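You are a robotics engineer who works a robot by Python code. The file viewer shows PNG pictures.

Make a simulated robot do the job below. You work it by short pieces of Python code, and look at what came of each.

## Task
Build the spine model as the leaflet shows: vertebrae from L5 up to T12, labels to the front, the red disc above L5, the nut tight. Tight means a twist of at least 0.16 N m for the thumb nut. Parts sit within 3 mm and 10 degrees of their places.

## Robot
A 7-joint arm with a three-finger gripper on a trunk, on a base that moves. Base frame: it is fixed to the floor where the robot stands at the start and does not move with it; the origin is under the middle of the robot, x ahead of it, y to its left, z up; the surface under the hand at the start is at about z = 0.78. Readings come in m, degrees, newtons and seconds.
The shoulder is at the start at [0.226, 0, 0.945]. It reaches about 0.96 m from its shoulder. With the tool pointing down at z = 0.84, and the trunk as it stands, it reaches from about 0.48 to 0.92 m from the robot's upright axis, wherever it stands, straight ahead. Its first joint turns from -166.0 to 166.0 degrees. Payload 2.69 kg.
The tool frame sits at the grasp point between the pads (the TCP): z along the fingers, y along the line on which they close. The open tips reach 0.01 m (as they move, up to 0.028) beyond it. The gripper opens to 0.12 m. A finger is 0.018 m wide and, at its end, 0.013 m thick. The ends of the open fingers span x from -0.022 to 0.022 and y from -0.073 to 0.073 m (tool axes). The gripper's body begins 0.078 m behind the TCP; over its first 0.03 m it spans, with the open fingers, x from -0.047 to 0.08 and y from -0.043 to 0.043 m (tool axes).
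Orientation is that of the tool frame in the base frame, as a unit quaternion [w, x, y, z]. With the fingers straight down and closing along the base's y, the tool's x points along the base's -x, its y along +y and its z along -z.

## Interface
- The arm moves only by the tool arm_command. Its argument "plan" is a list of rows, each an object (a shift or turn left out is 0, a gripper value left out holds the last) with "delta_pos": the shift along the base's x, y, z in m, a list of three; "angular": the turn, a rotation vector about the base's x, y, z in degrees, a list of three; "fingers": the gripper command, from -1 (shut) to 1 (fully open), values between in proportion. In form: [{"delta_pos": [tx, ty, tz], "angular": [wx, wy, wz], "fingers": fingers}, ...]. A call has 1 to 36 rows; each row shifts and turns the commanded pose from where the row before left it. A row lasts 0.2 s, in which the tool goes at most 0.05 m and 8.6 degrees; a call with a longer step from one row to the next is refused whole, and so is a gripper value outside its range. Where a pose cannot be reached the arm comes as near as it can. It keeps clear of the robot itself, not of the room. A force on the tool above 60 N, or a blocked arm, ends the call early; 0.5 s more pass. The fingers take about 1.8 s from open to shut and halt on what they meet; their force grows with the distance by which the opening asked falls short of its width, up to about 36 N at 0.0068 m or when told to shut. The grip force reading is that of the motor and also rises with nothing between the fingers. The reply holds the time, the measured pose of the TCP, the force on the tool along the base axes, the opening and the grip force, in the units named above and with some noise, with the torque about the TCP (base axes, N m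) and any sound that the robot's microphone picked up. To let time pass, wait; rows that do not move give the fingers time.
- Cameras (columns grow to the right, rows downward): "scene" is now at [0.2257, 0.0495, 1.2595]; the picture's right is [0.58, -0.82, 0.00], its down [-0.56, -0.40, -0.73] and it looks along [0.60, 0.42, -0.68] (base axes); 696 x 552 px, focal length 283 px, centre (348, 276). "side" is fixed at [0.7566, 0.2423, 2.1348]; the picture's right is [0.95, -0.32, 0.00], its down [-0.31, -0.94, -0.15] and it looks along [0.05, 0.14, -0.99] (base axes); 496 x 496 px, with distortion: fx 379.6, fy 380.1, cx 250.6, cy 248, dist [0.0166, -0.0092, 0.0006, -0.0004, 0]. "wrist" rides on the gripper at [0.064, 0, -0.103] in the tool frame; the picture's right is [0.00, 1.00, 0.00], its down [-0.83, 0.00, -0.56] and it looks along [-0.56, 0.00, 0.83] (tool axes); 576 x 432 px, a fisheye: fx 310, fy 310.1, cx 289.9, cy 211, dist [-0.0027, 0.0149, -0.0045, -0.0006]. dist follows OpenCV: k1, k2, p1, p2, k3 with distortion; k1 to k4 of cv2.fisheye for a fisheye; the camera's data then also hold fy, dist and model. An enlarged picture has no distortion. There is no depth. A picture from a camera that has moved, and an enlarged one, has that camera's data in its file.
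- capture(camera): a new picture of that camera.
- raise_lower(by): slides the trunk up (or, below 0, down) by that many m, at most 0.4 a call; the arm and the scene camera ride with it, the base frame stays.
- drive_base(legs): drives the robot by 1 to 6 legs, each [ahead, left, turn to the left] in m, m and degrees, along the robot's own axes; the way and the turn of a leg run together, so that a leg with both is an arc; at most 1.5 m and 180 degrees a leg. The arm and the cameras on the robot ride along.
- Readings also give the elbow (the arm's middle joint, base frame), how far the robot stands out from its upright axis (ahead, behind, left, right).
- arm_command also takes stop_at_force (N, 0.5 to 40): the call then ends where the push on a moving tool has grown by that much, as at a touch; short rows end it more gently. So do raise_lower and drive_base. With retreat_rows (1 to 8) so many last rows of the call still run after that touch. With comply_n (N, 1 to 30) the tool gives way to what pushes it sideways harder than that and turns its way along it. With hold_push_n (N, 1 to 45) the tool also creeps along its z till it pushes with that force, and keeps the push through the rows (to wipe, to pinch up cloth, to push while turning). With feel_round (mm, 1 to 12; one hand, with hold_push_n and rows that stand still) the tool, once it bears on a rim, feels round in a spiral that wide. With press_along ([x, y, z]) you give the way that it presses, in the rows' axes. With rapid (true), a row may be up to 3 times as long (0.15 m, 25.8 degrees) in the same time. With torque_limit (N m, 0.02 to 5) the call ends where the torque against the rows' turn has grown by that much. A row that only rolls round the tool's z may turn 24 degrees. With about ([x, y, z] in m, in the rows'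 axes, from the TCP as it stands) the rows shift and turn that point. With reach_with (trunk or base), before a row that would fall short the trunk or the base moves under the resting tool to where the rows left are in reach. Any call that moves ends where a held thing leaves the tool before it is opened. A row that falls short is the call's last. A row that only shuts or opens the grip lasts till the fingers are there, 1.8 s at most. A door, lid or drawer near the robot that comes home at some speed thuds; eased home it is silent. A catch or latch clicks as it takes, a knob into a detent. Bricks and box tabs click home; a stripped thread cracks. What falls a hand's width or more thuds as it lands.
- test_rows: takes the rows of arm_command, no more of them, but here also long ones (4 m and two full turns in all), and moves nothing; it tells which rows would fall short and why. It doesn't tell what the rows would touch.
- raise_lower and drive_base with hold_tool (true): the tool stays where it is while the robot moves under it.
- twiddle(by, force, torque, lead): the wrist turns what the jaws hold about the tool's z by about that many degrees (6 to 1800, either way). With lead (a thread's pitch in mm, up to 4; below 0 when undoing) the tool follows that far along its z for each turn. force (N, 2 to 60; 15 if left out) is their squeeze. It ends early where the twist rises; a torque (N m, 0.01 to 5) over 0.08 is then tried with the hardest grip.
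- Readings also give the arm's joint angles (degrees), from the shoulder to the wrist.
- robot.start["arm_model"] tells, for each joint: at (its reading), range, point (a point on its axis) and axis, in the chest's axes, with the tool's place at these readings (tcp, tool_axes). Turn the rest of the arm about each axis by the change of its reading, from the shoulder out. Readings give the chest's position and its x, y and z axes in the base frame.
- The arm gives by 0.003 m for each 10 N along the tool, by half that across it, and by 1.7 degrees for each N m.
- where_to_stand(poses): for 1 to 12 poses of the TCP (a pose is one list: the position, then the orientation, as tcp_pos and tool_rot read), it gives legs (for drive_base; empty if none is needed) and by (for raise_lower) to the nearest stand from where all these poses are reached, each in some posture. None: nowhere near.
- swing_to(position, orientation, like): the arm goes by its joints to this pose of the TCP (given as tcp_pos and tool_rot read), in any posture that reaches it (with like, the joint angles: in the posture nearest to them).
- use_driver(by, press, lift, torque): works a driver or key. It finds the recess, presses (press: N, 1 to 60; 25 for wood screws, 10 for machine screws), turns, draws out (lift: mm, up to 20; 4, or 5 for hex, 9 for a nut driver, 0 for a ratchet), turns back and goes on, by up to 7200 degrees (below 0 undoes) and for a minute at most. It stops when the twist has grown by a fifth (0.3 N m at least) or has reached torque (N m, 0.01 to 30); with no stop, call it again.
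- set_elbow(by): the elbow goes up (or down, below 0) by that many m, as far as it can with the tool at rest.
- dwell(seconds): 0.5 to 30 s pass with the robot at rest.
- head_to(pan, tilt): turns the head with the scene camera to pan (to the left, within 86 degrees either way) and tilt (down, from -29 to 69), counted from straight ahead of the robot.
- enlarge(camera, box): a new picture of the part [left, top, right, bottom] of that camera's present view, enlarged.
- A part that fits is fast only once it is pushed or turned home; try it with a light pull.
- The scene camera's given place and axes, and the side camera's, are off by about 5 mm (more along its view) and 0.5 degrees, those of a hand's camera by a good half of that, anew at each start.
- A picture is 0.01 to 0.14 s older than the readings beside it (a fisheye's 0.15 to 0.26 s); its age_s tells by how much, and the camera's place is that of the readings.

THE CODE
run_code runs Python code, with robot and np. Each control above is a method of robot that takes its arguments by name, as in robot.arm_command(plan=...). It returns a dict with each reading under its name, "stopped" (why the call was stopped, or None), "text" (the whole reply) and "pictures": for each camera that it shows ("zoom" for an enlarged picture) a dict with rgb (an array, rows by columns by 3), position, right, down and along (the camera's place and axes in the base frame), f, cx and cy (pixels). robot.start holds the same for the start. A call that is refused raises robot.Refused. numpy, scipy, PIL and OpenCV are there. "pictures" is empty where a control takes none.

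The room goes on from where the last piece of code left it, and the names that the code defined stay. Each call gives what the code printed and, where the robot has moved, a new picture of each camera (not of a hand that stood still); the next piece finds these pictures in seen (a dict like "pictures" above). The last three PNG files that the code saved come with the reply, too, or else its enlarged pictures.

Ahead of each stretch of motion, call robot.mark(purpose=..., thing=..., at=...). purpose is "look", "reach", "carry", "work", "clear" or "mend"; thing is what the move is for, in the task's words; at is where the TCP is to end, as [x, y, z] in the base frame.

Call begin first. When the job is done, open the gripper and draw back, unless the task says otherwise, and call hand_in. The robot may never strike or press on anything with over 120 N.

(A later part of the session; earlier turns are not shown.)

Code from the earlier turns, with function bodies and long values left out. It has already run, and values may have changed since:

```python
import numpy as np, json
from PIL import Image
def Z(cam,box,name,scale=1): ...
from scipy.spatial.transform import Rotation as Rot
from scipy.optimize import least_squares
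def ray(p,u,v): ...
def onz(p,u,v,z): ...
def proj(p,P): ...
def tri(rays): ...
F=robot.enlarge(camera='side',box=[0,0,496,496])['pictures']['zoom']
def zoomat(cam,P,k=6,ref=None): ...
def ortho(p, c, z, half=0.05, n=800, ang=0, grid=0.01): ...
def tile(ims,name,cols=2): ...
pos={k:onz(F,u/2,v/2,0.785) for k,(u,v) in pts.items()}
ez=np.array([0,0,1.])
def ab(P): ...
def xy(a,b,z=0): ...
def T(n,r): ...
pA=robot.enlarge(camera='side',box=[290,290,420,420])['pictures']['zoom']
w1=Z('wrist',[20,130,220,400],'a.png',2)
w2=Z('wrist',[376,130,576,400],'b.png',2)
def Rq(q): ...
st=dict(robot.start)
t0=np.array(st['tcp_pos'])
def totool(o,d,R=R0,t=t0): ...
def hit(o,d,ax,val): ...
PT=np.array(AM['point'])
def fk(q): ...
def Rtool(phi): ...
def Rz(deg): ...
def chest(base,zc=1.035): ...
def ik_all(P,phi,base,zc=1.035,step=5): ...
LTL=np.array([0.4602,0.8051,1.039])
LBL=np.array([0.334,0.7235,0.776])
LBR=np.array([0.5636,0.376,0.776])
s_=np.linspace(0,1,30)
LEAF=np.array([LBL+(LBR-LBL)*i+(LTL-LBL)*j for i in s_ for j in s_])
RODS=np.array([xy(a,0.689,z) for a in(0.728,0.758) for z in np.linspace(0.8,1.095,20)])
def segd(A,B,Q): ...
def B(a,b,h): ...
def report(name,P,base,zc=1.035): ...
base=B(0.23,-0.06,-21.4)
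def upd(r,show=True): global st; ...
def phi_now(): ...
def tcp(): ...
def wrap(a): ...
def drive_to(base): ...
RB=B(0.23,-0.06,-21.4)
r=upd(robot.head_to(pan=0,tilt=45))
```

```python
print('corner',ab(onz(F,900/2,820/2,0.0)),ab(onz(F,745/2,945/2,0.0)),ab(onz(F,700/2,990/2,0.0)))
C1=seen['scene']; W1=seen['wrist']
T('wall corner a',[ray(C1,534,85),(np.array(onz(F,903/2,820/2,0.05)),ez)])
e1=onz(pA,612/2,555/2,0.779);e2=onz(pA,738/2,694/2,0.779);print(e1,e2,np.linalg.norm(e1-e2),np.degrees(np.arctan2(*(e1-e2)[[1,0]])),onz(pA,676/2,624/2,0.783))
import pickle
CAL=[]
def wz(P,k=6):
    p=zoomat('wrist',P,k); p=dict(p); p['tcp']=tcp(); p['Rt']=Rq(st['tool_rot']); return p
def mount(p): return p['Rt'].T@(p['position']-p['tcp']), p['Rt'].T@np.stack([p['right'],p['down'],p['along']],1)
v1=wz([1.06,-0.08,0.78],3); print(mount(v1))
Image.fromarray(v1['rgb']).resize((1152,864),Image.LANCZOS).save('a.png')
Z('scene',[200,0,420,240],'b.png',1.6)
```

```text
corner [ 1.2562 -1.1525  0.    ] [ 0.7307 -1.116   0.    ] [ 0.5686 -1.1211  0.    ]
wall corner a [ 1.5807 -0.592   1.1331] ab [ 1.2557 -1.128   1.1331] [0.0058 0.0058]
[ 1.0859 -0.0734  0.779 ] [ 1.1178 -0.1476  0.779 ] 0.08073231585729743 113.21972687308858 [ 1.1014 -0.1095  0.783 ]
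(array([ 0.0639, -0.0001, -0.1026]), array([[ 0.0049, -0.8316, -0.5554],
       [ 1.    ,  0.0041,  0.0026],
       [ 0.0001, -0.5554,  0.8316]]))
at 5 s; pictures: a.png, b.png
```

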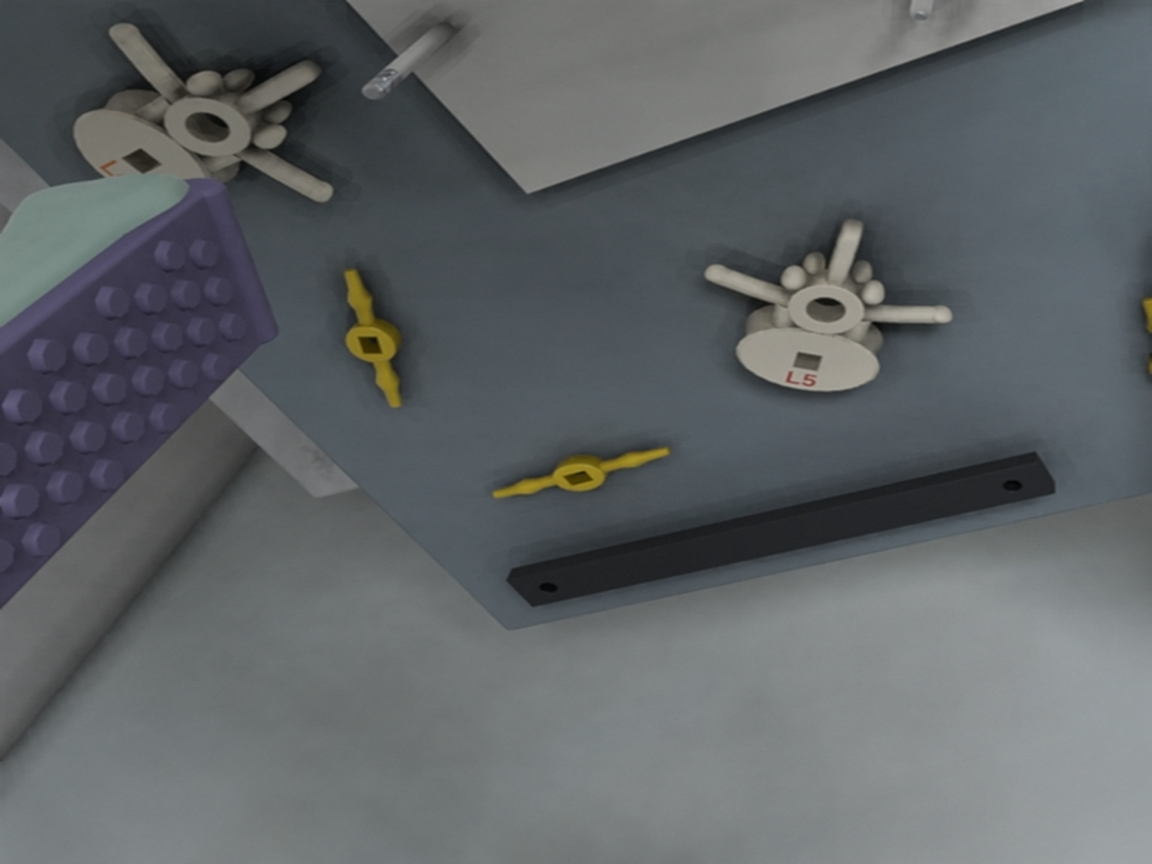

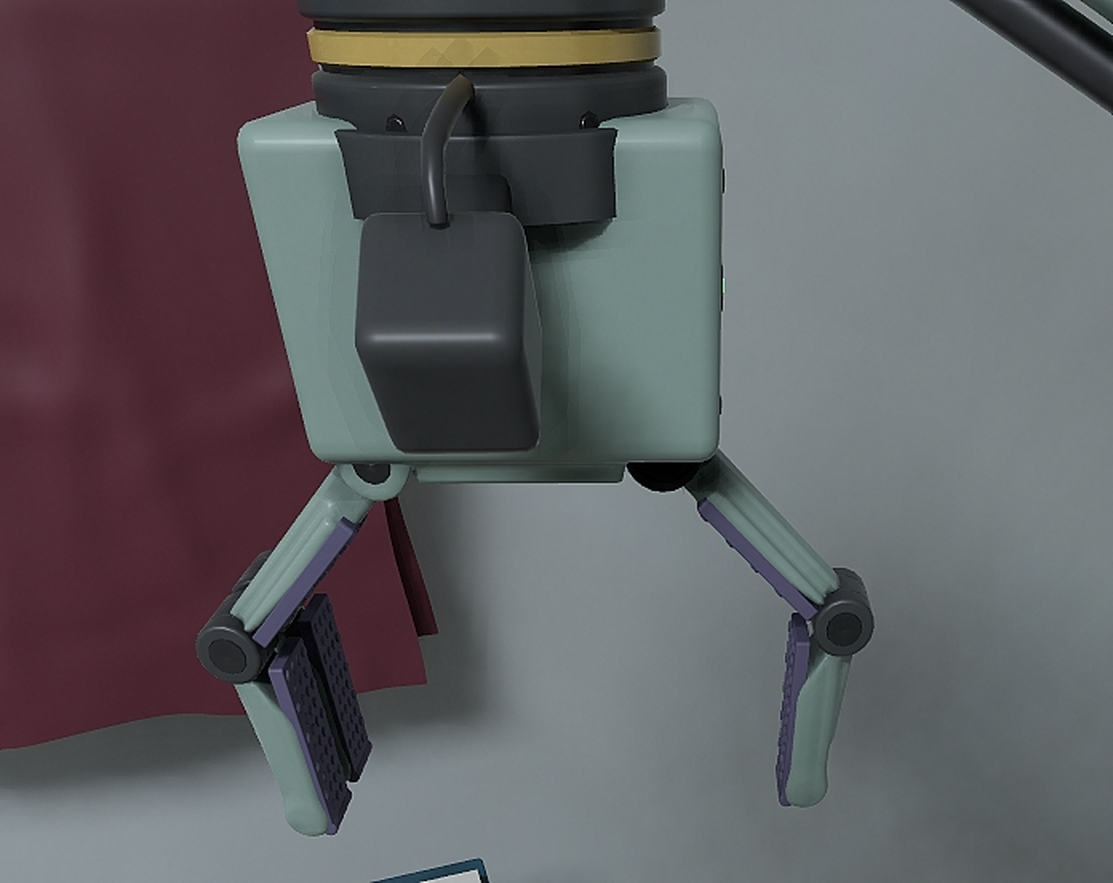

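```python
from scipy.interpolate import PchipInterpolator
def fw(w): return float(np.clip(w/0.06-1,-1,1))
def plan_rows(wps,phi=None,w=None,vmax=0.04,wmax=7.5,turn=(0,1),wwin=(0,1),nmin=2,dphi=None,R_end=None,round_=0.04):
    """smooth rows from the measured pose through waypoints; corners rounded"""
    P=[tcp()]+[np.array(p,float) for p in wps]
    pts=[P[0]]
    for i in range(1,len(P)-1):
        a,b,c=P[i-1],P[i],P[i+1]; la=np.linalg.norm(b-a); lc=np.linalg.norm(c-b)
        rr=round_[i-1] if hasattr(round_,'__len__') else round_
        ra=min(rr,la*(0.5 if i>1 else 1)); rc=min(rr,lc*(0.5 if i<len(P)-2 else 1))
        p0=b+(a-b)*ra/la; p2=b+(c-b)*rc/lc
        for t in np.linspace(0,1,12): pts.append((1-t)**2*p0+2*t*(1-t)*b+t*t*p2)
    pts.append(P[-1]); pts=np.array(pts)
    s=np.r_[0,np.cumsum(np.linalg.norm(np.diff(pts,axis=0),axis=1))]; Ltot=s[-1]
    Rn=Rq(st['tool_rot']); ph0=phi_now()
    if dphi is None: dphi=0 if phi is None else wrap(phi-ph0)
    Rend=Rtool(ph0+dphi) if R_end is None else R_end
    lean=Rot.from_matrix(Rend@(Rz(dphi)@Rn).T).as_rotvec()
    def ease(t,k=0.22):
        t=np.clip(t,0,1); v=1/(1-k)
        return np.where(t<k,v*t*t/(2*k),np.where(t>1-k,1-v*(1-t)**2/(2*k),v*(t-k/2)))
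    for n in range(nmin,200):
        t=np.arange(n+1)/n; u=ease(t) if n>2 else t
        Q=np.stack([np.interp(u*Ltot,s,pts[:,k]) for k in range(3)],1) if Ltot>1e-9 else np.repeat(pts[:1],n+1,0)
        g=ease((t-turn[0])/(turn[1]-turn[0]),0.15) if n>2 else t
        Rs=[Rot.from_rotvec(lean*x).as_matrix()@Rz(dphi*x)@Rn for x in g]
        dr=[np.degrees(Rot.from_matrix(Rs[i+1]@Rs[i].T).as_rotvec()) for i in range(n)]
        dq=np.diff(Q,axis=0)
        if np.linalg.norm(dq,axis=1).max()<=vmax and np.linalg.norm(dr,axis=1).max()<=wmax: break
    rows=[]
    for i in range(n):
        row={'delta_pos':[float(x) for x in dq[i]],'angular':[float(x) for x in dr[i]]}
        if w is not None and t[i+1]>=wwin[0]: row['fingers']=fw(w)
        rows.append(row)
    return rows
def run(rows,test=True,show=True,**kw):
    if test:
        t=robot.test_rows(plan=rows[:36])
        if t.get('would fall short') not in (None,'','none') and 'row' in str(t.get('would fall short')): print('NOT RUN:',t['text']); return None
    r=None
    for i in range(0,len(rows),36):
        r=upd(robot.arm_command(plan=rows[i:i+36],**kw),show)
        if r['stopped']: break
    return r
def mark(p,th,at): robot.mark(purpose=p,thing=th,at=[float(x) for x in at])
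n4=np.array([1.1016,-0.110,0.865])
rows=plan_rows([n4],phi=113.2,w=0.036,wwin=(0.2,1))
print(len(rows),robot.test_rows(plan=rows))
```

```text
17 {'stopped': None, 'text': 'every row is in reach', 'every row is in reach': '', 'pictures': {}}
at 5 s; pictures: scene, wrist, side
```

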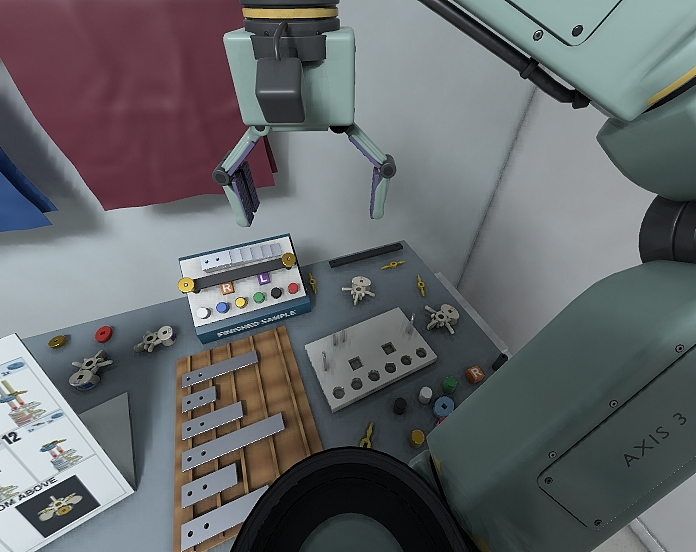

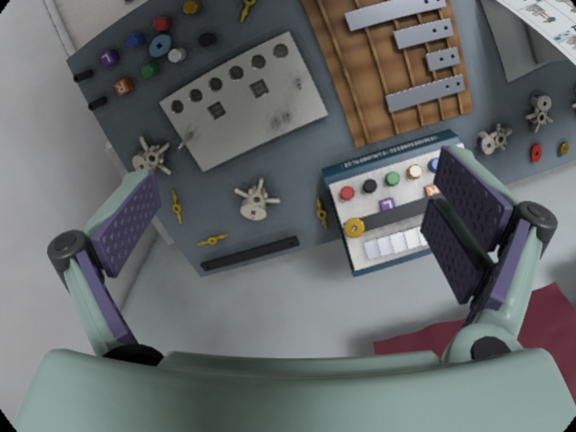

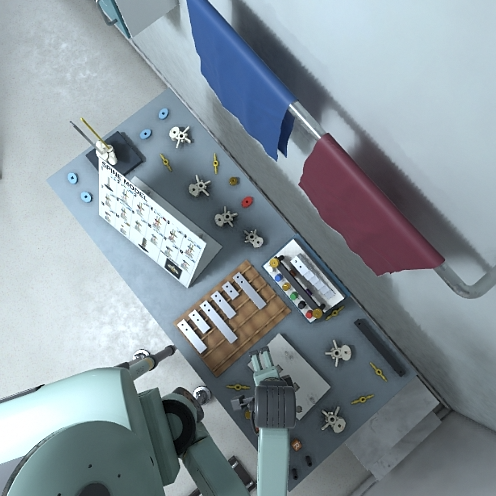

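```python
run(rows,test=False)
v2=wz([1.1016,-0.110,0.78],2.5); print(mount(v2))
Image.fromarray(v2['rgb']).resize((1152,864),Image.LANCZOS).save('a.png')
c2=zoomat('scene',[1.1016,-0.110,0.81],6); Image.fromarray(c2['rgb']).save('b.png')
```

```text
t 8.9 tcp [1.1026, -0.1089, 0.8639] phi 113.41 tilt [-0.19  0.13] F [0.7, -1.1, 0.7] M [-0.01, 0.02, 0.0] w 0.0357 gf 0.0 stop None
   q [43.0, 99.6, -95.0, 61.8, -79.1, 90.2, -95.2] elbow [0.7498, -0.1901, 1.0945] base [0.2394, 0.0313, -0.2] trunk [-0.612, 0.001]
    {"joints allow a turn about the tool's z of": [270.0, -70.0]}
(array([ 0.0652, -0.0023, -0.1037]), array([[ 0.0028, -0.8301, -0.5576],
       [ 0.9999,  0.0023,  0.0016],
       [-0.0001, -0.5576,  0.8301]]))
at 9 s; pictures: scene, wrist, side, a.png, b.png
```

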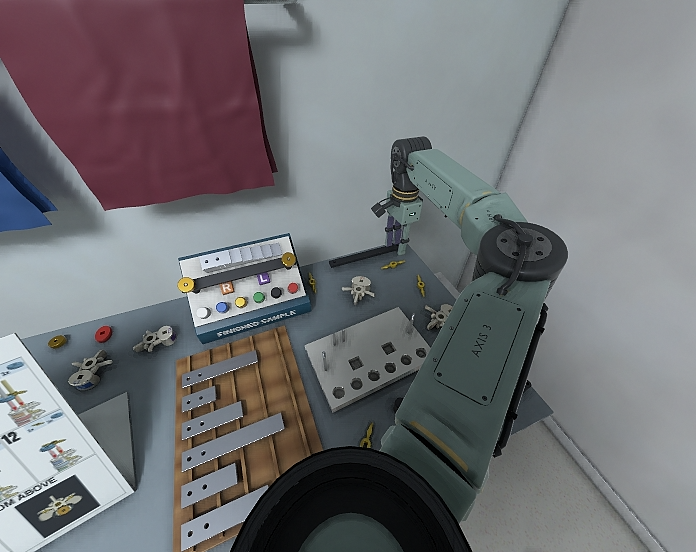

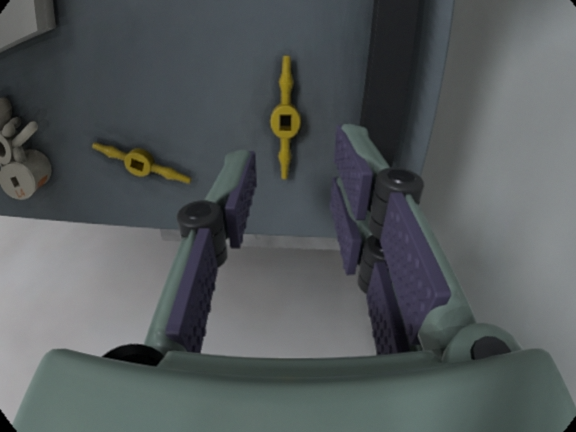

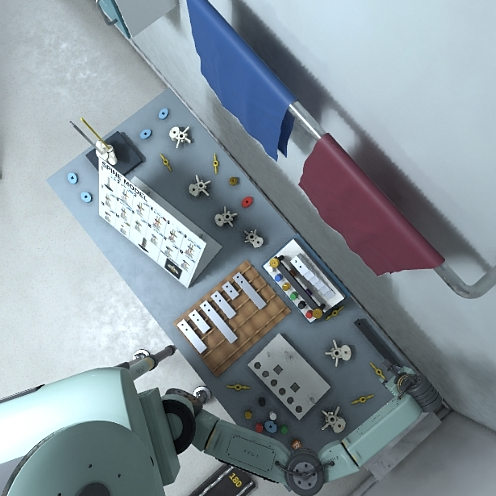

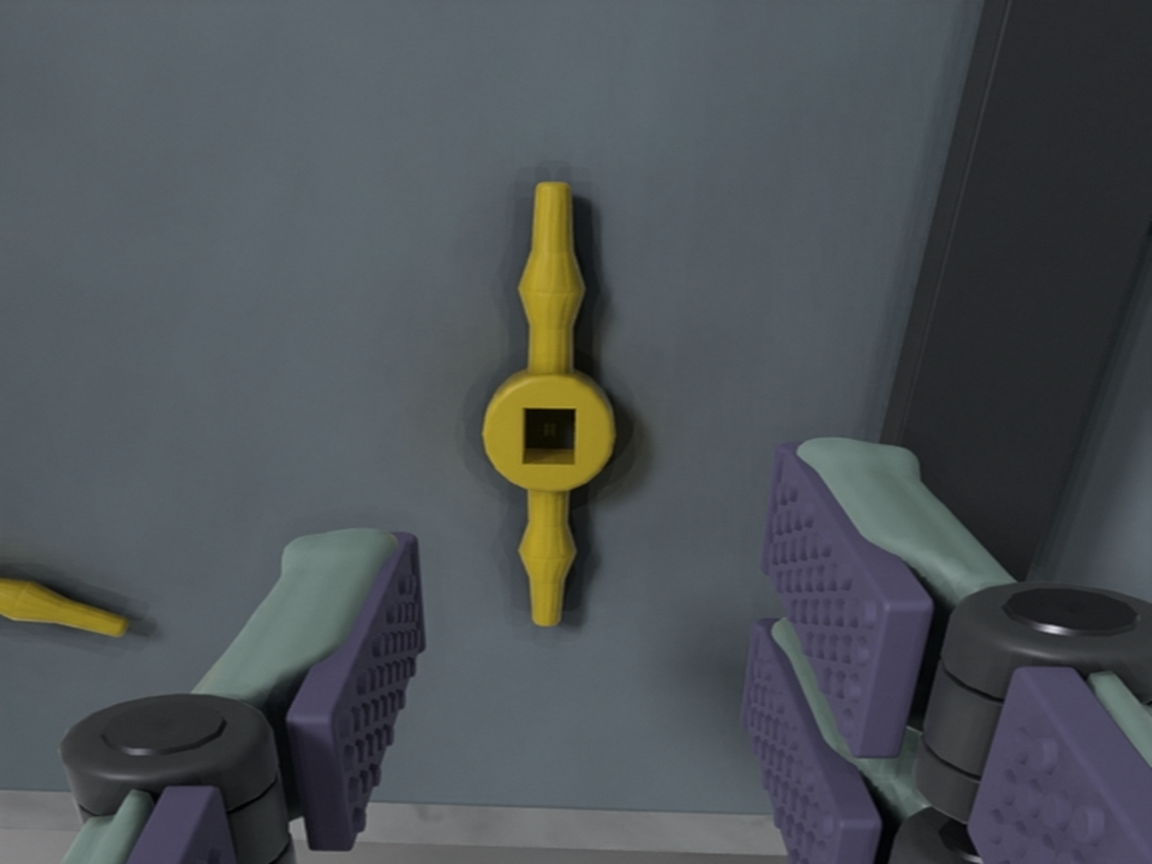

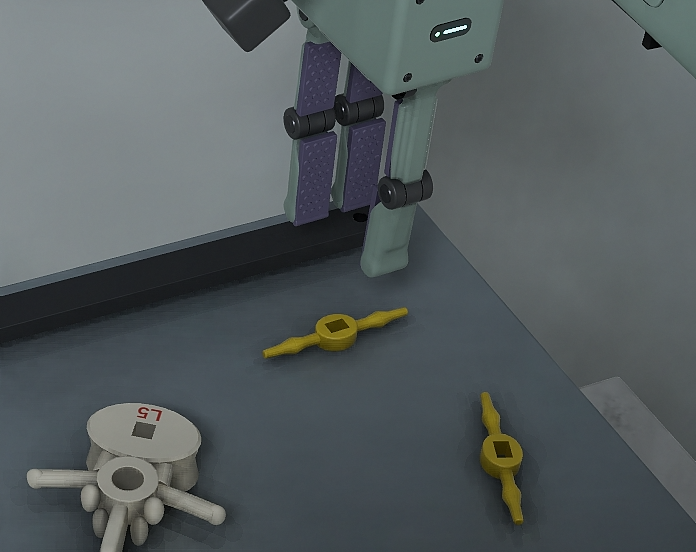

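```python
def cdir(p,u,v): return np.array([(u-p['cx'])/p['f'],(v-p['cy'])/p['f'],1.0])
def px(u,s=2): return (u+0.5)/s-0.5
Rm0=np.stack([[0.0045,1,0],[-0.8308,0.0035,-0.5565],[-0.5565,0.0025,0.8308]],1); Rm0=Rot.from_matrix(Rm0).as_matrix()
v2b=wz([1.1016,-0.110,0.835],2.2)
Image.fromarray(v2b['rgb']).resize((1728,1296),Image.LANCZOS).save('a.png')
print(mount(v2b),v2b['position'])
c,Rc=np.array(st['chest position']),np.array(st['chest axes']).T
print('fk',c+Rc@fk(np.radians(st['joint angles']))[0],st['tcp_pos'])
```

```text
(array([ 0.0652, -0.0023, -0.1037]), array([[ 0.0028, -0.8301, -0.5576],
       [ 0.9999,  0.0023,  0.0016],
       [-0.0001, -0.5576,  0.8301]])) [ 1.0749 -0.0502  0.9678]
fk [ 1.1023 -0.1087  0.8644] [1.1026, -0.1089, 0.8639]
at 9 s; pictures: a.png
```

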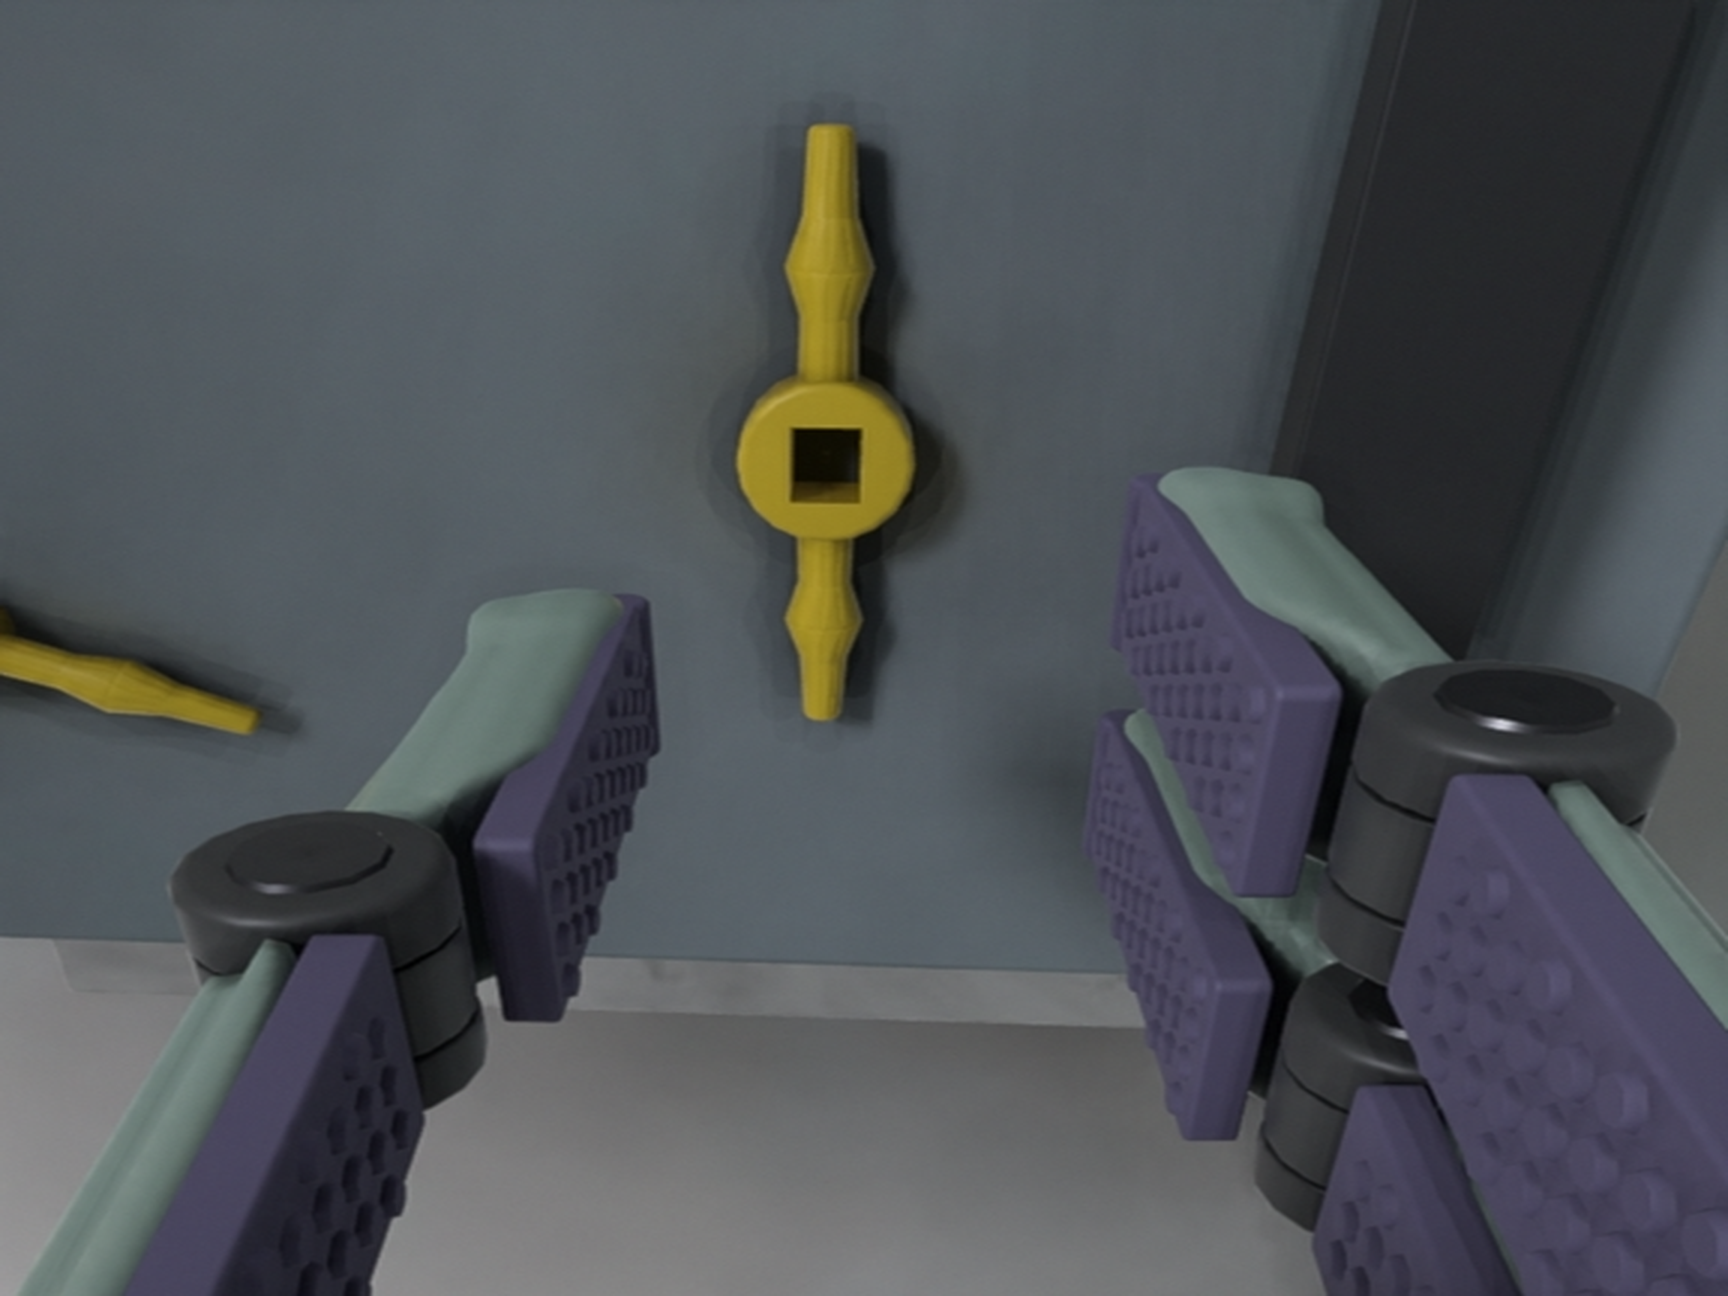

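```python
obs=[]
def add(p,s,w,k,lst):
    for (side,x,top,u,v) in lst: obs.append((cdir(p,px(u,s),px(v,s)),w,k,side,x,top))
add(v2b,3,0.0357,0,[(-1,(0,1),0,650,597),(-1,(0,-1),0,661,752),(-1,(0,1),1,531,846),(-1,(0,-1),1,562,1020),
 (1,(1,1),0,1131,478),(1,(1,-1),0,1113,645),(1,(1,1),1,1277,690),(1,(1,-1),1,1235,893),(1,(-1,1),0,1100,715),(1,(-1,-1),0,1084,848),(1,(-1,1),1,1215,985),(1,(-1,-1),1,1183,1138)])
add(w1,2,0.1202,1,[(-1,(0,1),0,880,195),(-1,(0,-1),0,907,295),(-1,(0,1),1,688,396),(-1,(0,-1),1,744,508)])
add(w2,2,0.1202,1,[(1,(1,1),0,249,122),(1,(1,-1),0,217,226),(1,(1,1),1,476,290),(1,(-1,1),0,201,273),(1,(-1,-1),0,173,358),(1,(-1,1),1,375,485),(1,(-1,-1),1,326,574)])
def res(x):
    tm=x[:3];Rm=Rot.from_rotvec(x[3:6]).as_matrix()@Rm0; e=[x[6],0.010];Lp,hw,sp,dl=x[7:11]; r=[]
    for d,w,k,side,(c,sg),top in obs:
        P=np.array([c*sp+sg*hw,side*(w/2+dl),e[k]-top*Lp]); q=Rm.T@(P-tm); r+=list((q[:2]/q[2]-d[:2])/0.002)
    r+=list(x[3:6]/0.005)+[(sp-0.013)/0.0005,dl/0.0005]
    return np.array(r)
s=least_squares(res,np.r_[0.064,0,-0.103,0,0,0,0.028,0.045,0.0085,0.013,0],x_scale=0.001); print(s.x*1000,np.std(s.fun)); 
print('sd',np.sqrt(np.diag(np.linalg.inv(s.jac.T@s.jac)))*1000)
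TM=s.x[:3].copy(); RM=Rot.from_rotvec(s.x[3:6]).as_matrix()@Rm0
def tray(p,u,v,s=1):
    d=RM@cdir(p,px(u,s),px(v,s)); return TM,d/np.linalg.norm(d)
def tz(p,u,v,z,s=1): return hit(*tray(p,u,v,s),2,z)
for z in(0.078,0.081,0.084):
    c=[tz(v2b,u,v,z,3) for u,v in[(791,428),(862,429),(860,502),(790,502)]]
    e1=tz(v2b,830,126,z+0.004,3);e2=tz(v2b,821,716,z+0.004,3)
    print(z,np.mean(c,0)*1000,(c[1]-c[0])*1000,(c[0]-c[3])*1000,e1*1000,e2*1000,np.linalg.norm(e1-e2), (tz(v2b,915,462,z+0.001,3)-tz(v2b,737,462,z+0.001,3))*1000)
def fix(p):
    q=dict(p); q['position']=p['tcp']+p['Rt']@TM; M=p['Rt']@RM; q['right'],q['down'],q['along']=M.T; return q
T('n4 hole',[ray(fix(v1),px(580),px(478)),ray(fix(v2b),px(826,3),px(465,3))])
T('n4 hole given',[ray(v1,px(580),px(478)),ray(v2b,px(826,3),px(465,3))])
T('n4 hole side',[ray(pA,px(676),px(624)),ray(fix(v2b),px(826,3),px(465,3))])
```

```text
[  72.7447   -4.2841 -117.3893   -2.6873  -10.8247   -7.5259   77.3756   55.0028    9.4168   14.2198    9.7749] 5.821746920663939
sd [0.2647 0.4065 0.5361 1.9303 2.0658 1.7729 0.5177 0.3008 0.0763 0.0926 0.1901]
0.078 [25.2659 -5.8802 78.    ] [-0.0152  7.4003  0.    ] [7.505  0.1602 0.    ] [56.1526 -5.6215 82.    ] [-3.7645 -6.3571 82.    ] 0.05992162826111531 [ 0.2128 18.8373  0.    ]
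0.081 [24.5369 -5.9047 81.    ] [-0.0154  7.514   0.    ] [7.6202 0.1627 0.    ] [55.903  -5.6416 85.    ] [-4.9157 -6.3883 85.    ] 0.06082320561277651 [ 0.2161 19.125   0.    ]
0.084 [23.808  -5.9292 84.    ] [-0.0157  7.6276  0.    ] [7.7355 0.1651 0.    ] [55.6533 -5.6618 88.    ] [-6.0668 -6.4195 88.    ] 0.061724782964437695 [ 0.2193 19.4128  0.    ]
n4 hole [ 1.0942 -0.1181  0.69  ] ab [ 0.9757 -0.5092  0.69  ] [0.0086 0.0086]
n4 hole given [ 1.0973 -0.1221  0.6661] ab [ 0.9771 -0.5141  0.6661] [0.0066 0.0066]
n4 hole side [ 1.0769 -0.0745  0.8837] ab [ 0.9755 -0.4623  0.8837] [0.0085 0.0085]
at 9 s; pictures: none, as the robot has not moved
```

```python
for p in (v1,v2,v2b,w1): print(p['rgb'].shape,p['f'],p['cx'],p['cy'])
```

```text
(576, 576, 3) 825.9 501.3 235.8
(576, 576, 3) 664.6 283.7 485.0
(576, 576, 3) 594.4 283.4 380.5
(576, 576, 3) 419.2 638.4 153.0
at 9 s; pictures: none, as the robot has not moved
```

```python
obs=[]
add(v2b,3,0.0357,0,[(a,b,c,u,v*4/3) for a,b,c,u,v in [(-1,(0,1),0,650,597),(-1,(0,-1),0,661,752),(-1,(0,1),1,531,846),(-1,(0,-1),1,562,1020),
 (1,(1,1),0,1131,478),(1,(1,-1),0,1113,645),(1,(1,1),1,1277,690),(1,(1,-1),1,1235,893),(1,(-1,1),0,1100,715),(1,(-1,-1),0,1084,848),(1,(-1,1),1,1215,985),(1,(-1,-1),1,1183,1138)]])
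add(w1,2,0.1202,1,[(-1,(0,1),0,880,195),(-1,(0,-1),0,907,295),(-1,(0,1),1,688,396),(-1,(0,-1),1,744,508)])
add(w2,2,0.1202,1,[(1,(1,1),0,249,122),(1,(1,-1),0,217,226),(1,(1,1),1,476,290),(1,(-1,1),0,201,273),(1,(-1,-1),0,173,358),(1,(-1,1),1,375,485),(1,(-1,-1),1,326,574)])
s=least_squares(res,np.r_[0.064,0,-0.103,0,0,0,0.028,0.045,0.0085,0.013,0],x_scale=0.001); print(s.x*1000,np.std(s.fun)); 
print('sd',np.sqrt(np.diag(np.linalg.inv(s.jac.T@s.jac)))*1000)
TM=s.x[:3].copy(); RM=Rot.from_rotvec(s.x[3:6]).as_matrix()@Rm0
k=4/3
for z in(0.078,0.081,0.084):
    c=[tz(v2b,u,v*k,z,3) for u,v in[(791,428),(862,429),(860,502),(790,502)]]
    e1=tz(v2b,830,126*k,z+0.004,3);e2=tz(v2b,821,716*k,z+0.004,3)
    print(z,np.mean(c,0)*1000,(c[1]-c[0])*1000,(c[0]-c[3])*1000,e1*1000,e2*1000,np.linalg.norm(e1-e2), (tz(v2b,915,462*k,z+0.001,3)-tz(v2b,737,462*k,z+0.001,3))*1000)
T('n4 hole',[ray(fix(v1),px(580),px(478*k)),ray(fix(v2b),px(826,3),px(465*k,3))])
T('n4 hole given',[ray(v1,px(580),px(478*k)),ray(v2b,px(826,3),px(465*k,3))])
T('n4 hole side',[ray(pA,px(676),px(624)),ray(fix(v2b),px(826,3),px(465*k,3))])
T('n4 hole scene',[ray(c2,336,325),ray(fix(v2b),px(826,3),px(465*k,3))])
T('n5 hole',[ray(fix(v1),px(371),px(345*k)),ray(pA,px(555),px(833)),ray(c2,502,449)])
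```

```text
[  61.2759   -2.8214 -104.1263    0.0374   24.9735   -3.1827   28.673    48.0649    8.4797   12.9503    1.3881] 2.111221660843243
sd [0.2424 0.2769 0.3752 1.7244 2.2228 1.5008 0.1993 0.2292 0.0613 0.072  0.1116]
0.078 [ 8.7427 -4.9883 78.    ] [-0.0782  7.137   0.    ] [10.0529  0.2091  0.    ] [49.1321 -4.6424 82.    ] [-31.0267  -5.5879  82.    ] 0.0801644325860617 [ 0.1373 18.2316  0.    ]
0.081 [ 7.8774 -5.024  81.    ] [-0.0794  7.2545  0.    ] [10.2185  0.2125  0.    ] [48.9364 -4.6717 85.    ] [-32.5145  -5.6325  85.    ] 0.08145652986159768 [ 0.1395 18.5302  0.    ]
0.084 [ 7.012  -5.0597 84.    ] [-0.0807  7.3721  0.    ] [10.3841  0.216   0.    ] [48.7407 -4.7011 88.    ] [-34.0022  -5.6771  88.    ] 0.08274862713713363 [ 0.1418 18.8289  0.    ]
n4 hole [ 1.0967 -0.1093  0.7615] ab [ 0.9812 -0.5019  0.7615] [0.0002 0.0002]
n4 hole given [ 1.0952 -0.1039  0.7836] ab [ 0.9818 -0.4964  0.7836] [0.0003 0.0003]
n4 hole side [ 1.0908 -0.0958  0.8229] ab [ 0.9806 -0.4872  0.8229] [0.003 0.003]
n4 hole scene [ 1.0946 -0.1047  0.7839] ab [ 0.9809 -0.4969  0.7839] [0.0016 0.0016]
n5 hole [ 1.0171 -0.1777  0.7689] ab [ 0.8822 -0.5366  0.7689] [0.0092 0.0038 0.0062]
at 9 s; pictures: none, as the robot has not moved
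```

```python
def res(x):
    tm=x[:3];Rm=Rot.from_rotvec(x[3:6]).as_matrix()@Rm0; e=[x[6],x[11]];Lp,hw,sp,dl=x[7:11]; r=[]
    for d,w,k,side,(c,sg),top in obs:
        P=np.array([c*sp+sg*(hw if top else x[14]),side*(w/2+dl+top*x[12+k]),e[k]-top*Lp]); q=Rm.T@(P-tm); r+=list((q[:2]/q[2]-d[:2])/0.003)
    r+=list(x[3:6]/0.003)+[(sp-0.013)/0.0002,dl/0.001,(x[6]-0.028)/0.001,(x[11]-0.010)/0.001]
    return np.array(r)
s=least_squares(res,np.r_[0.064,0,-0.103,0,0,0,0.028,0.045,0.0085,0.013,0,0.01,0,0,0.0085],x_scale=0.001); print(s.x*1000,np.std(s.fun)); 
print('sd',np.sqrt(np.diag(np.linalg.inv(s.jac.T@s.jac)))*1000)
print(np.round(s.fun[:46].reshape(-1,2),1).T)
TM=s.x[:3].copy(); RM=Rot.from_rotvec(s.x[3:6]).as_matrix()@Rm0
k=4/3
for z in(0.078,0.081,0.084):
    c=[tz(v2b,u,v*k,z,3) for u,v in[(791,428),(862,429),(860,502),(790,502)]]
    e1=tz(v2b,830,126*k,z+0.004,3);e2=tz(v2b,821,716*k,z+0.004,3)
    print(z,np.mean(c,0)*1000,(c[1]-c[0])*1000,(c[0]-c[3])*1000,e1*1000,e2*1000,np.linalg.norm(e1-e2), (tz(v2b,915,462*k,z+0.001,3)-tz(v2b,737,462*k,z+0.001,3))*1000)
T('n4 hole',[ray(fix(v1),px(580),px(478*k)),ray(fix(v2b),px(826,3),px(465*k,3))])
T('n4 hole side',[ray(pA,px(676),px(624)),ray(fix(v2b),px(826,3),px(465*k,3))])
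T('n4 hole scene',[ray(c2,336,325),ray(fix(v2b),px(826,3),px(465*k,3))])
```

```text
[  63.1623   -2.2271 -100.701     3.2083    1.9186    0.0011   28.0348   45.4309    8.3689   13.0291    0.0906    9.9652    1.838     1.8791
    8.7197] 0.6732547300989187
sd [0.4573 0.3127 0.9787 1.9853 2.751  1.7721 0.7208 0.3625 0.1224 0.1077 0.2425 0.7208 0.212  0.2699 0.1349]
[[-0.1  0.1  1.2  0.2 -0.1 -0.5  0.   0.3  0.2  0.1  0.5  0.8  0.3  0.9 -1.4 -0.6  0.6 -0.2  0.5  0.2  0.7 -0.9 -1.9]
 [ 1.1 -0.4  0.2 -0.3 -0.1 -0.5  0.6 -0.6  0.3  0.7  0.2 -0.6 -0.5 -0.3  0.1  1.4 -0.7  0.3  0.9  0.1 -0.  -1.8 -0.3]]
0.078 [ 7.1251 -5.1073 78.    ] [-0.0938  7.0473  0.    ] [10.0023  0.2457  0.    ] [47.01   -4.6424 82.    ] [-32.7476  -5.8533  82.    ] 0.07976682167423531 [ 0.0968 18.016   0.    ]
0.081 [ 6.1844 -5.1557 81.    ] [-0.0953  7.1656  0.    ] [10.1702  0.2498  0.    ] [46.7448 -4.6821 85.    ] [-34.3225  -5.9128  85.    ] 0.08107661470472809 [ 0.0985 18.3167  0.    ]
0.084 [ 5.2436 -5.204  84.    ] [-0.0969  7.2839 -0.    ] [10.3381  0.254   0.    ] [46.4795 -4.7217 88.    ] [-35.8974  -5.9724  88.    ] 0.08238640773522088 [ 0.1001 18.6175  0.    ]
n4 hole [ 1.0952 -0.1063  0.7821] ab [ 0.9809 -0.4986  0.7821] [0.0011 0.0011]
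n4 hole side [ 1.0922 -0.0981  0.8156] ab [ 0.9811 -0.4899  0.8156] [0.0026 0.0026]
n4 hole scene [ 1.0951 -0.1056  0.7836] ab [ 0.9811 -0.4979  0.7836] [0.0008 0.0008]
at 9 s; pictures: none, as the robot has not moved
```

```python
Rt=Rq(st['tool_rot']); Pn=tcp()+Rt@np.array([0.0071,-0.0051,0.078]); print(Pn)
mark('reach','nerve',[Pn[0],Pn[1],0.807])
run(plan_rows([[Pn[0],Pn[1],0.835],[Pn[0],Pn[1],0.812]],phi=112.5,vmax=0.02),test=False)
v3=wz([Pn[0],Pn[1],0.785],2.5); Image.fromarray(v3['rgb']).resize((1152,1152),Image.LANCZOS).save('a.png')
c3=zoomat('scene',[Pn[0],Pn[1],0.79],6); Image.fromarray(c3['rgb']).resize((1392,1104),Image.LANCZOS).save('b.png')
print(mount(v3))
```

```text
[ 1.0948 -0.1042  0.7859]
t 10.2 tcp [1.0938, -0.104, 0.8122] phi 112.43 tilt [0. 0.] F [0.5, -0.4, 0.0] M [-0.03, 0.0, -0.02] w 0.0357 gf 0.1 stop None
   q [44.4, 96.1, -97.3, 66.0, -81.4, 85.9, -91.8] elbow [0.747, -0.1976, 1.067] base [0.2394, 0.0313, -0.2] trunk [-0.612, 0.001]
    {"joints allow a turn about the tool's z of": [280.0, -80.0]}
(array([ 0.0646,  0.0003, -0.1041]), array([[ 0.0032, -0.8307, -0.5567],
       [ 1.    ,  0.0033,  0.0011],
       [ 0.0009, -0.5568,  0.8306]]))
at 10 s; pictures: scene, wrist, side, a.png, b.png
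```

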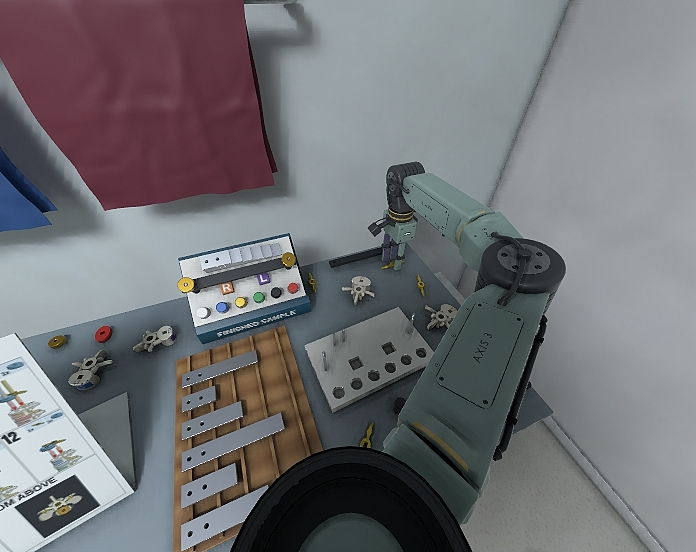

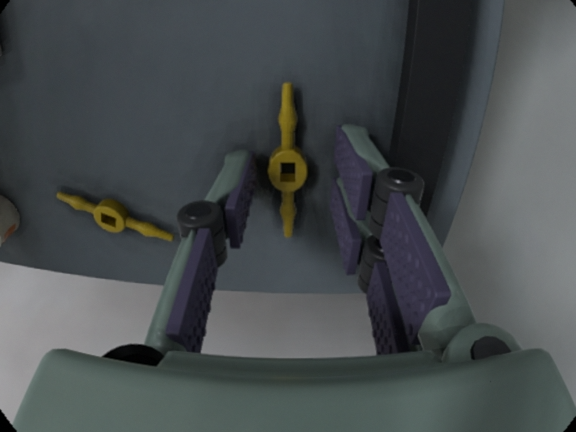

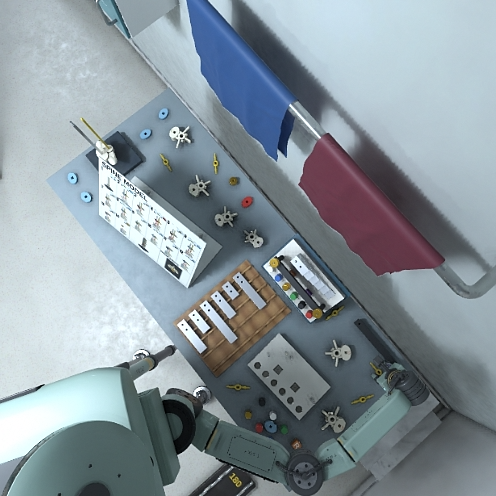

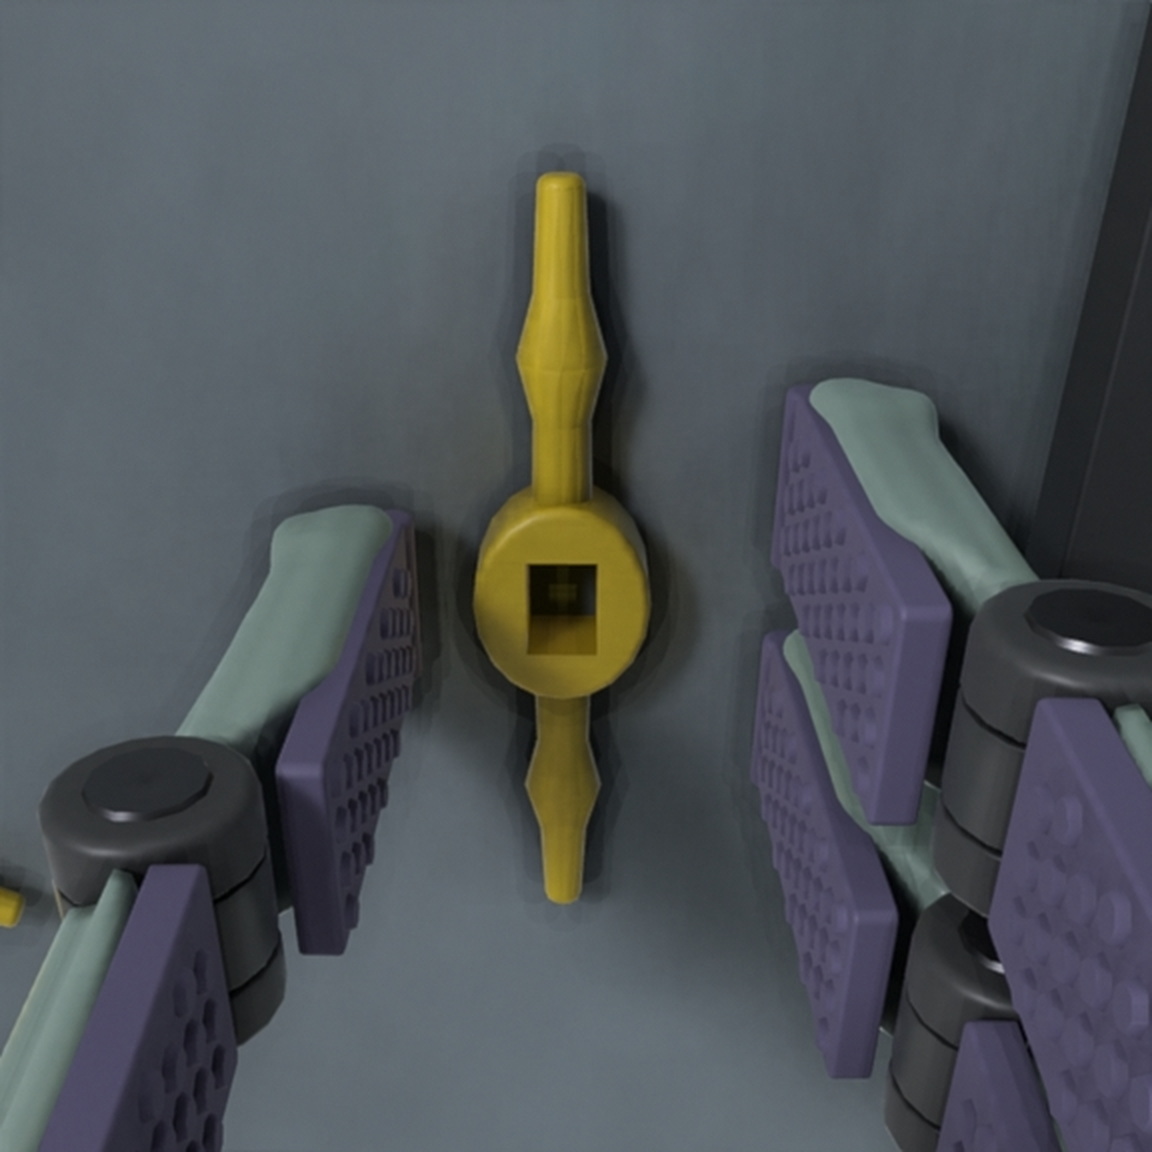

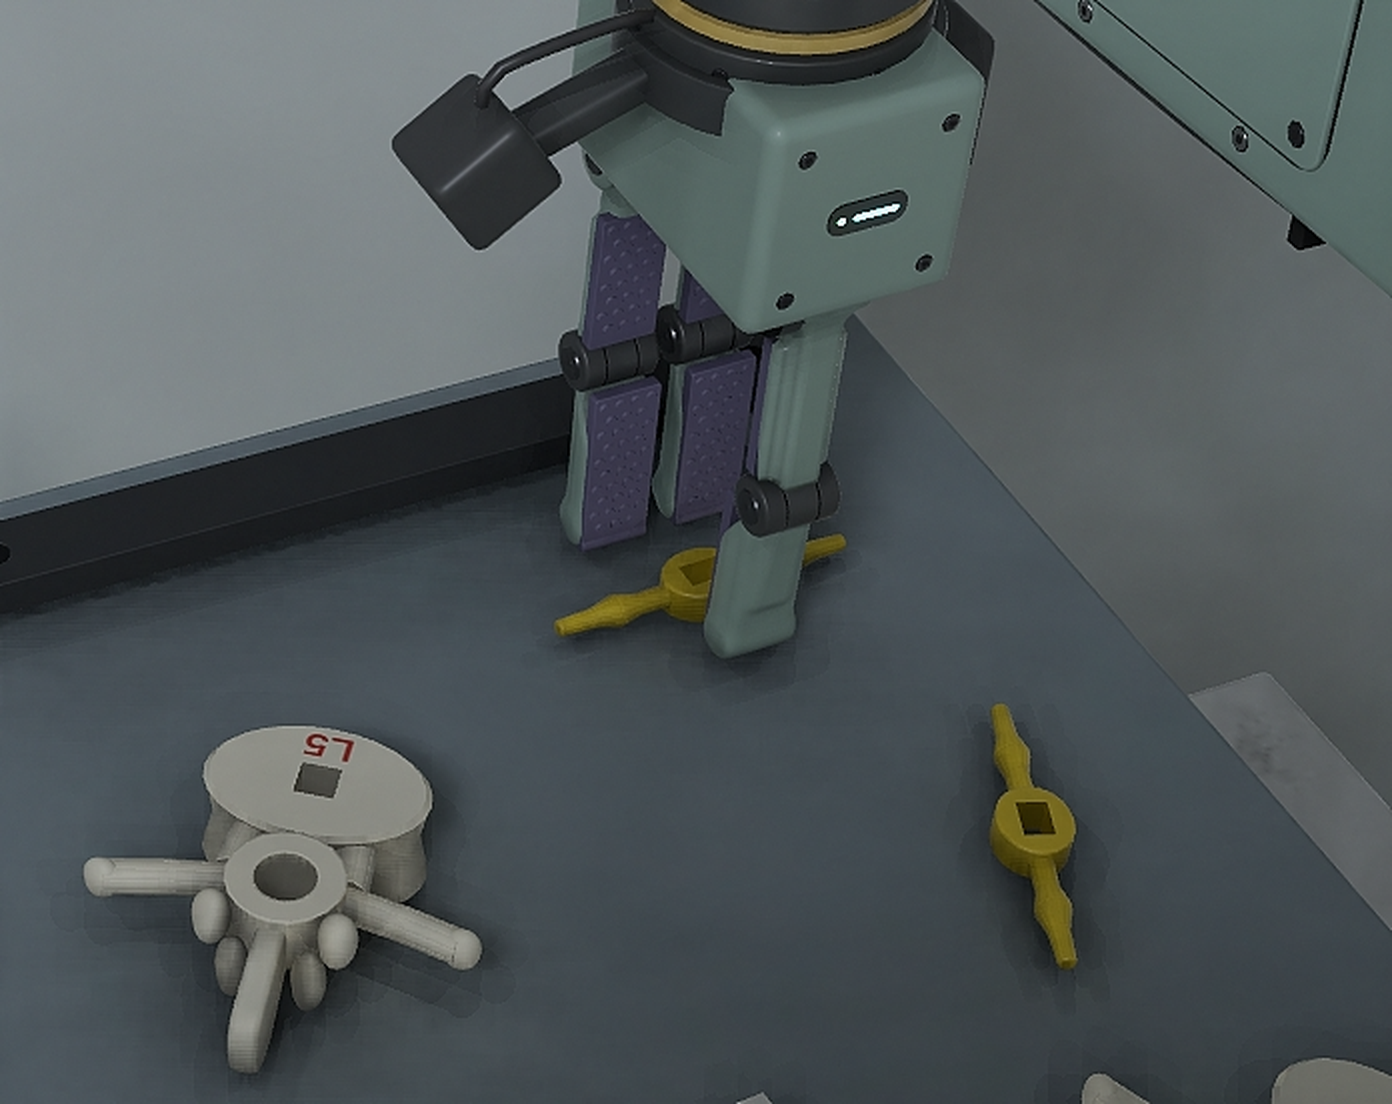

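```python
print(seen['wrist']['position'],v3['position'],v3['tcp'])
for i in range(3):
    r=upd(robot.dwell(seconds=0.5),False); p=robot.capture(camera='wrist')['pictures']['wrist']; ps=robot.capture(camera='scene')['pictures']['scene']
    print(r['tcp_pos'],r['tool_rot'],p['position'],p['right'],ps['position'],r['chest position'],r['wrist_force'])
for z in(0.024,0.026,0.028):
    c=[tz(v3,u,v,z,2) for u,v in[(528,564),(597,564),(597,654),(528,654)]]
    e1=tz(v3,561,177,z+0.004,2);e2=tz(v3,563,899,z+0.004,2)
    print(z,np.mean(c,0)*1000,(c[1]-c[0])*1000,(c[0]-c[3])*1000,e1*1000,e2*1000,np.linalg.norm(e1-e2))
```

```text
[ 1.0694 -0.0442  0.9163] [ 1.0694 -0.0442  0.9163] [ 1.0938 -0.104   0.8122]
[1.0939, -0.1042, 0.8124] [0.0, 0.556, 0.831, 0.0] [ 1.0695 -0.0444  0.9165] [ 0.9231  0.3847 -0.0009] [0.4801 0.0287 1.3464] [0.3666, 0.0285, 1.0347] [-1.0, 0.1, 0.5]
[1.0939, -0.1042, 0.8125] [0.0, 0.556, 0.831, 0.0] [ 1.0695 -0.0444  0.9166] [ 0.9231  0.3847 -0.0009] [0.4801 0.0287 1.3464] [0.3666, 0.0285, 1.0347] [0.2, -0.7, 1.2]
[1.0939, -0.1042, 0.8125] [0.0, 0.556, 0.831, 0.0] [ 1.0695 -0.0444  0.9165] [ 0.9231  0.3847 -0.0009] [0.4801 0.0287 1.3464] [0.3666, 0.0285, 1.0347] [-0.3, 0.2, 0.1]
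0.024 [ 0.7271 -3.1201 24.    ] [0.0394 6.7327 0.    ] [9.9411 0.1241 0.    ] [40.1419 -3.3311 28.    ] [-39.0829  -3.0409  28.    ] 0.07922533412125896
0.026 [-0.2742 -3.1345 26.    ] [0.04   6.8407 0.    ] [10.1006  0.1261  0.    ] [39.7841 -3.3483 30.    ] [-40.6718  -3.0535  30.    ] 0.08045648770822525
0.028 [-1.2756 -3.1488 28.    ] [0.0406 6.9486 0.    ] [10.26    0.1281  0.    ] [39.4264 -3.3654 32.    ] [-42.2607  -3.0662  32.    ] 0.08168764129519154
at 12 s; pictures: scene, wrist, side
```

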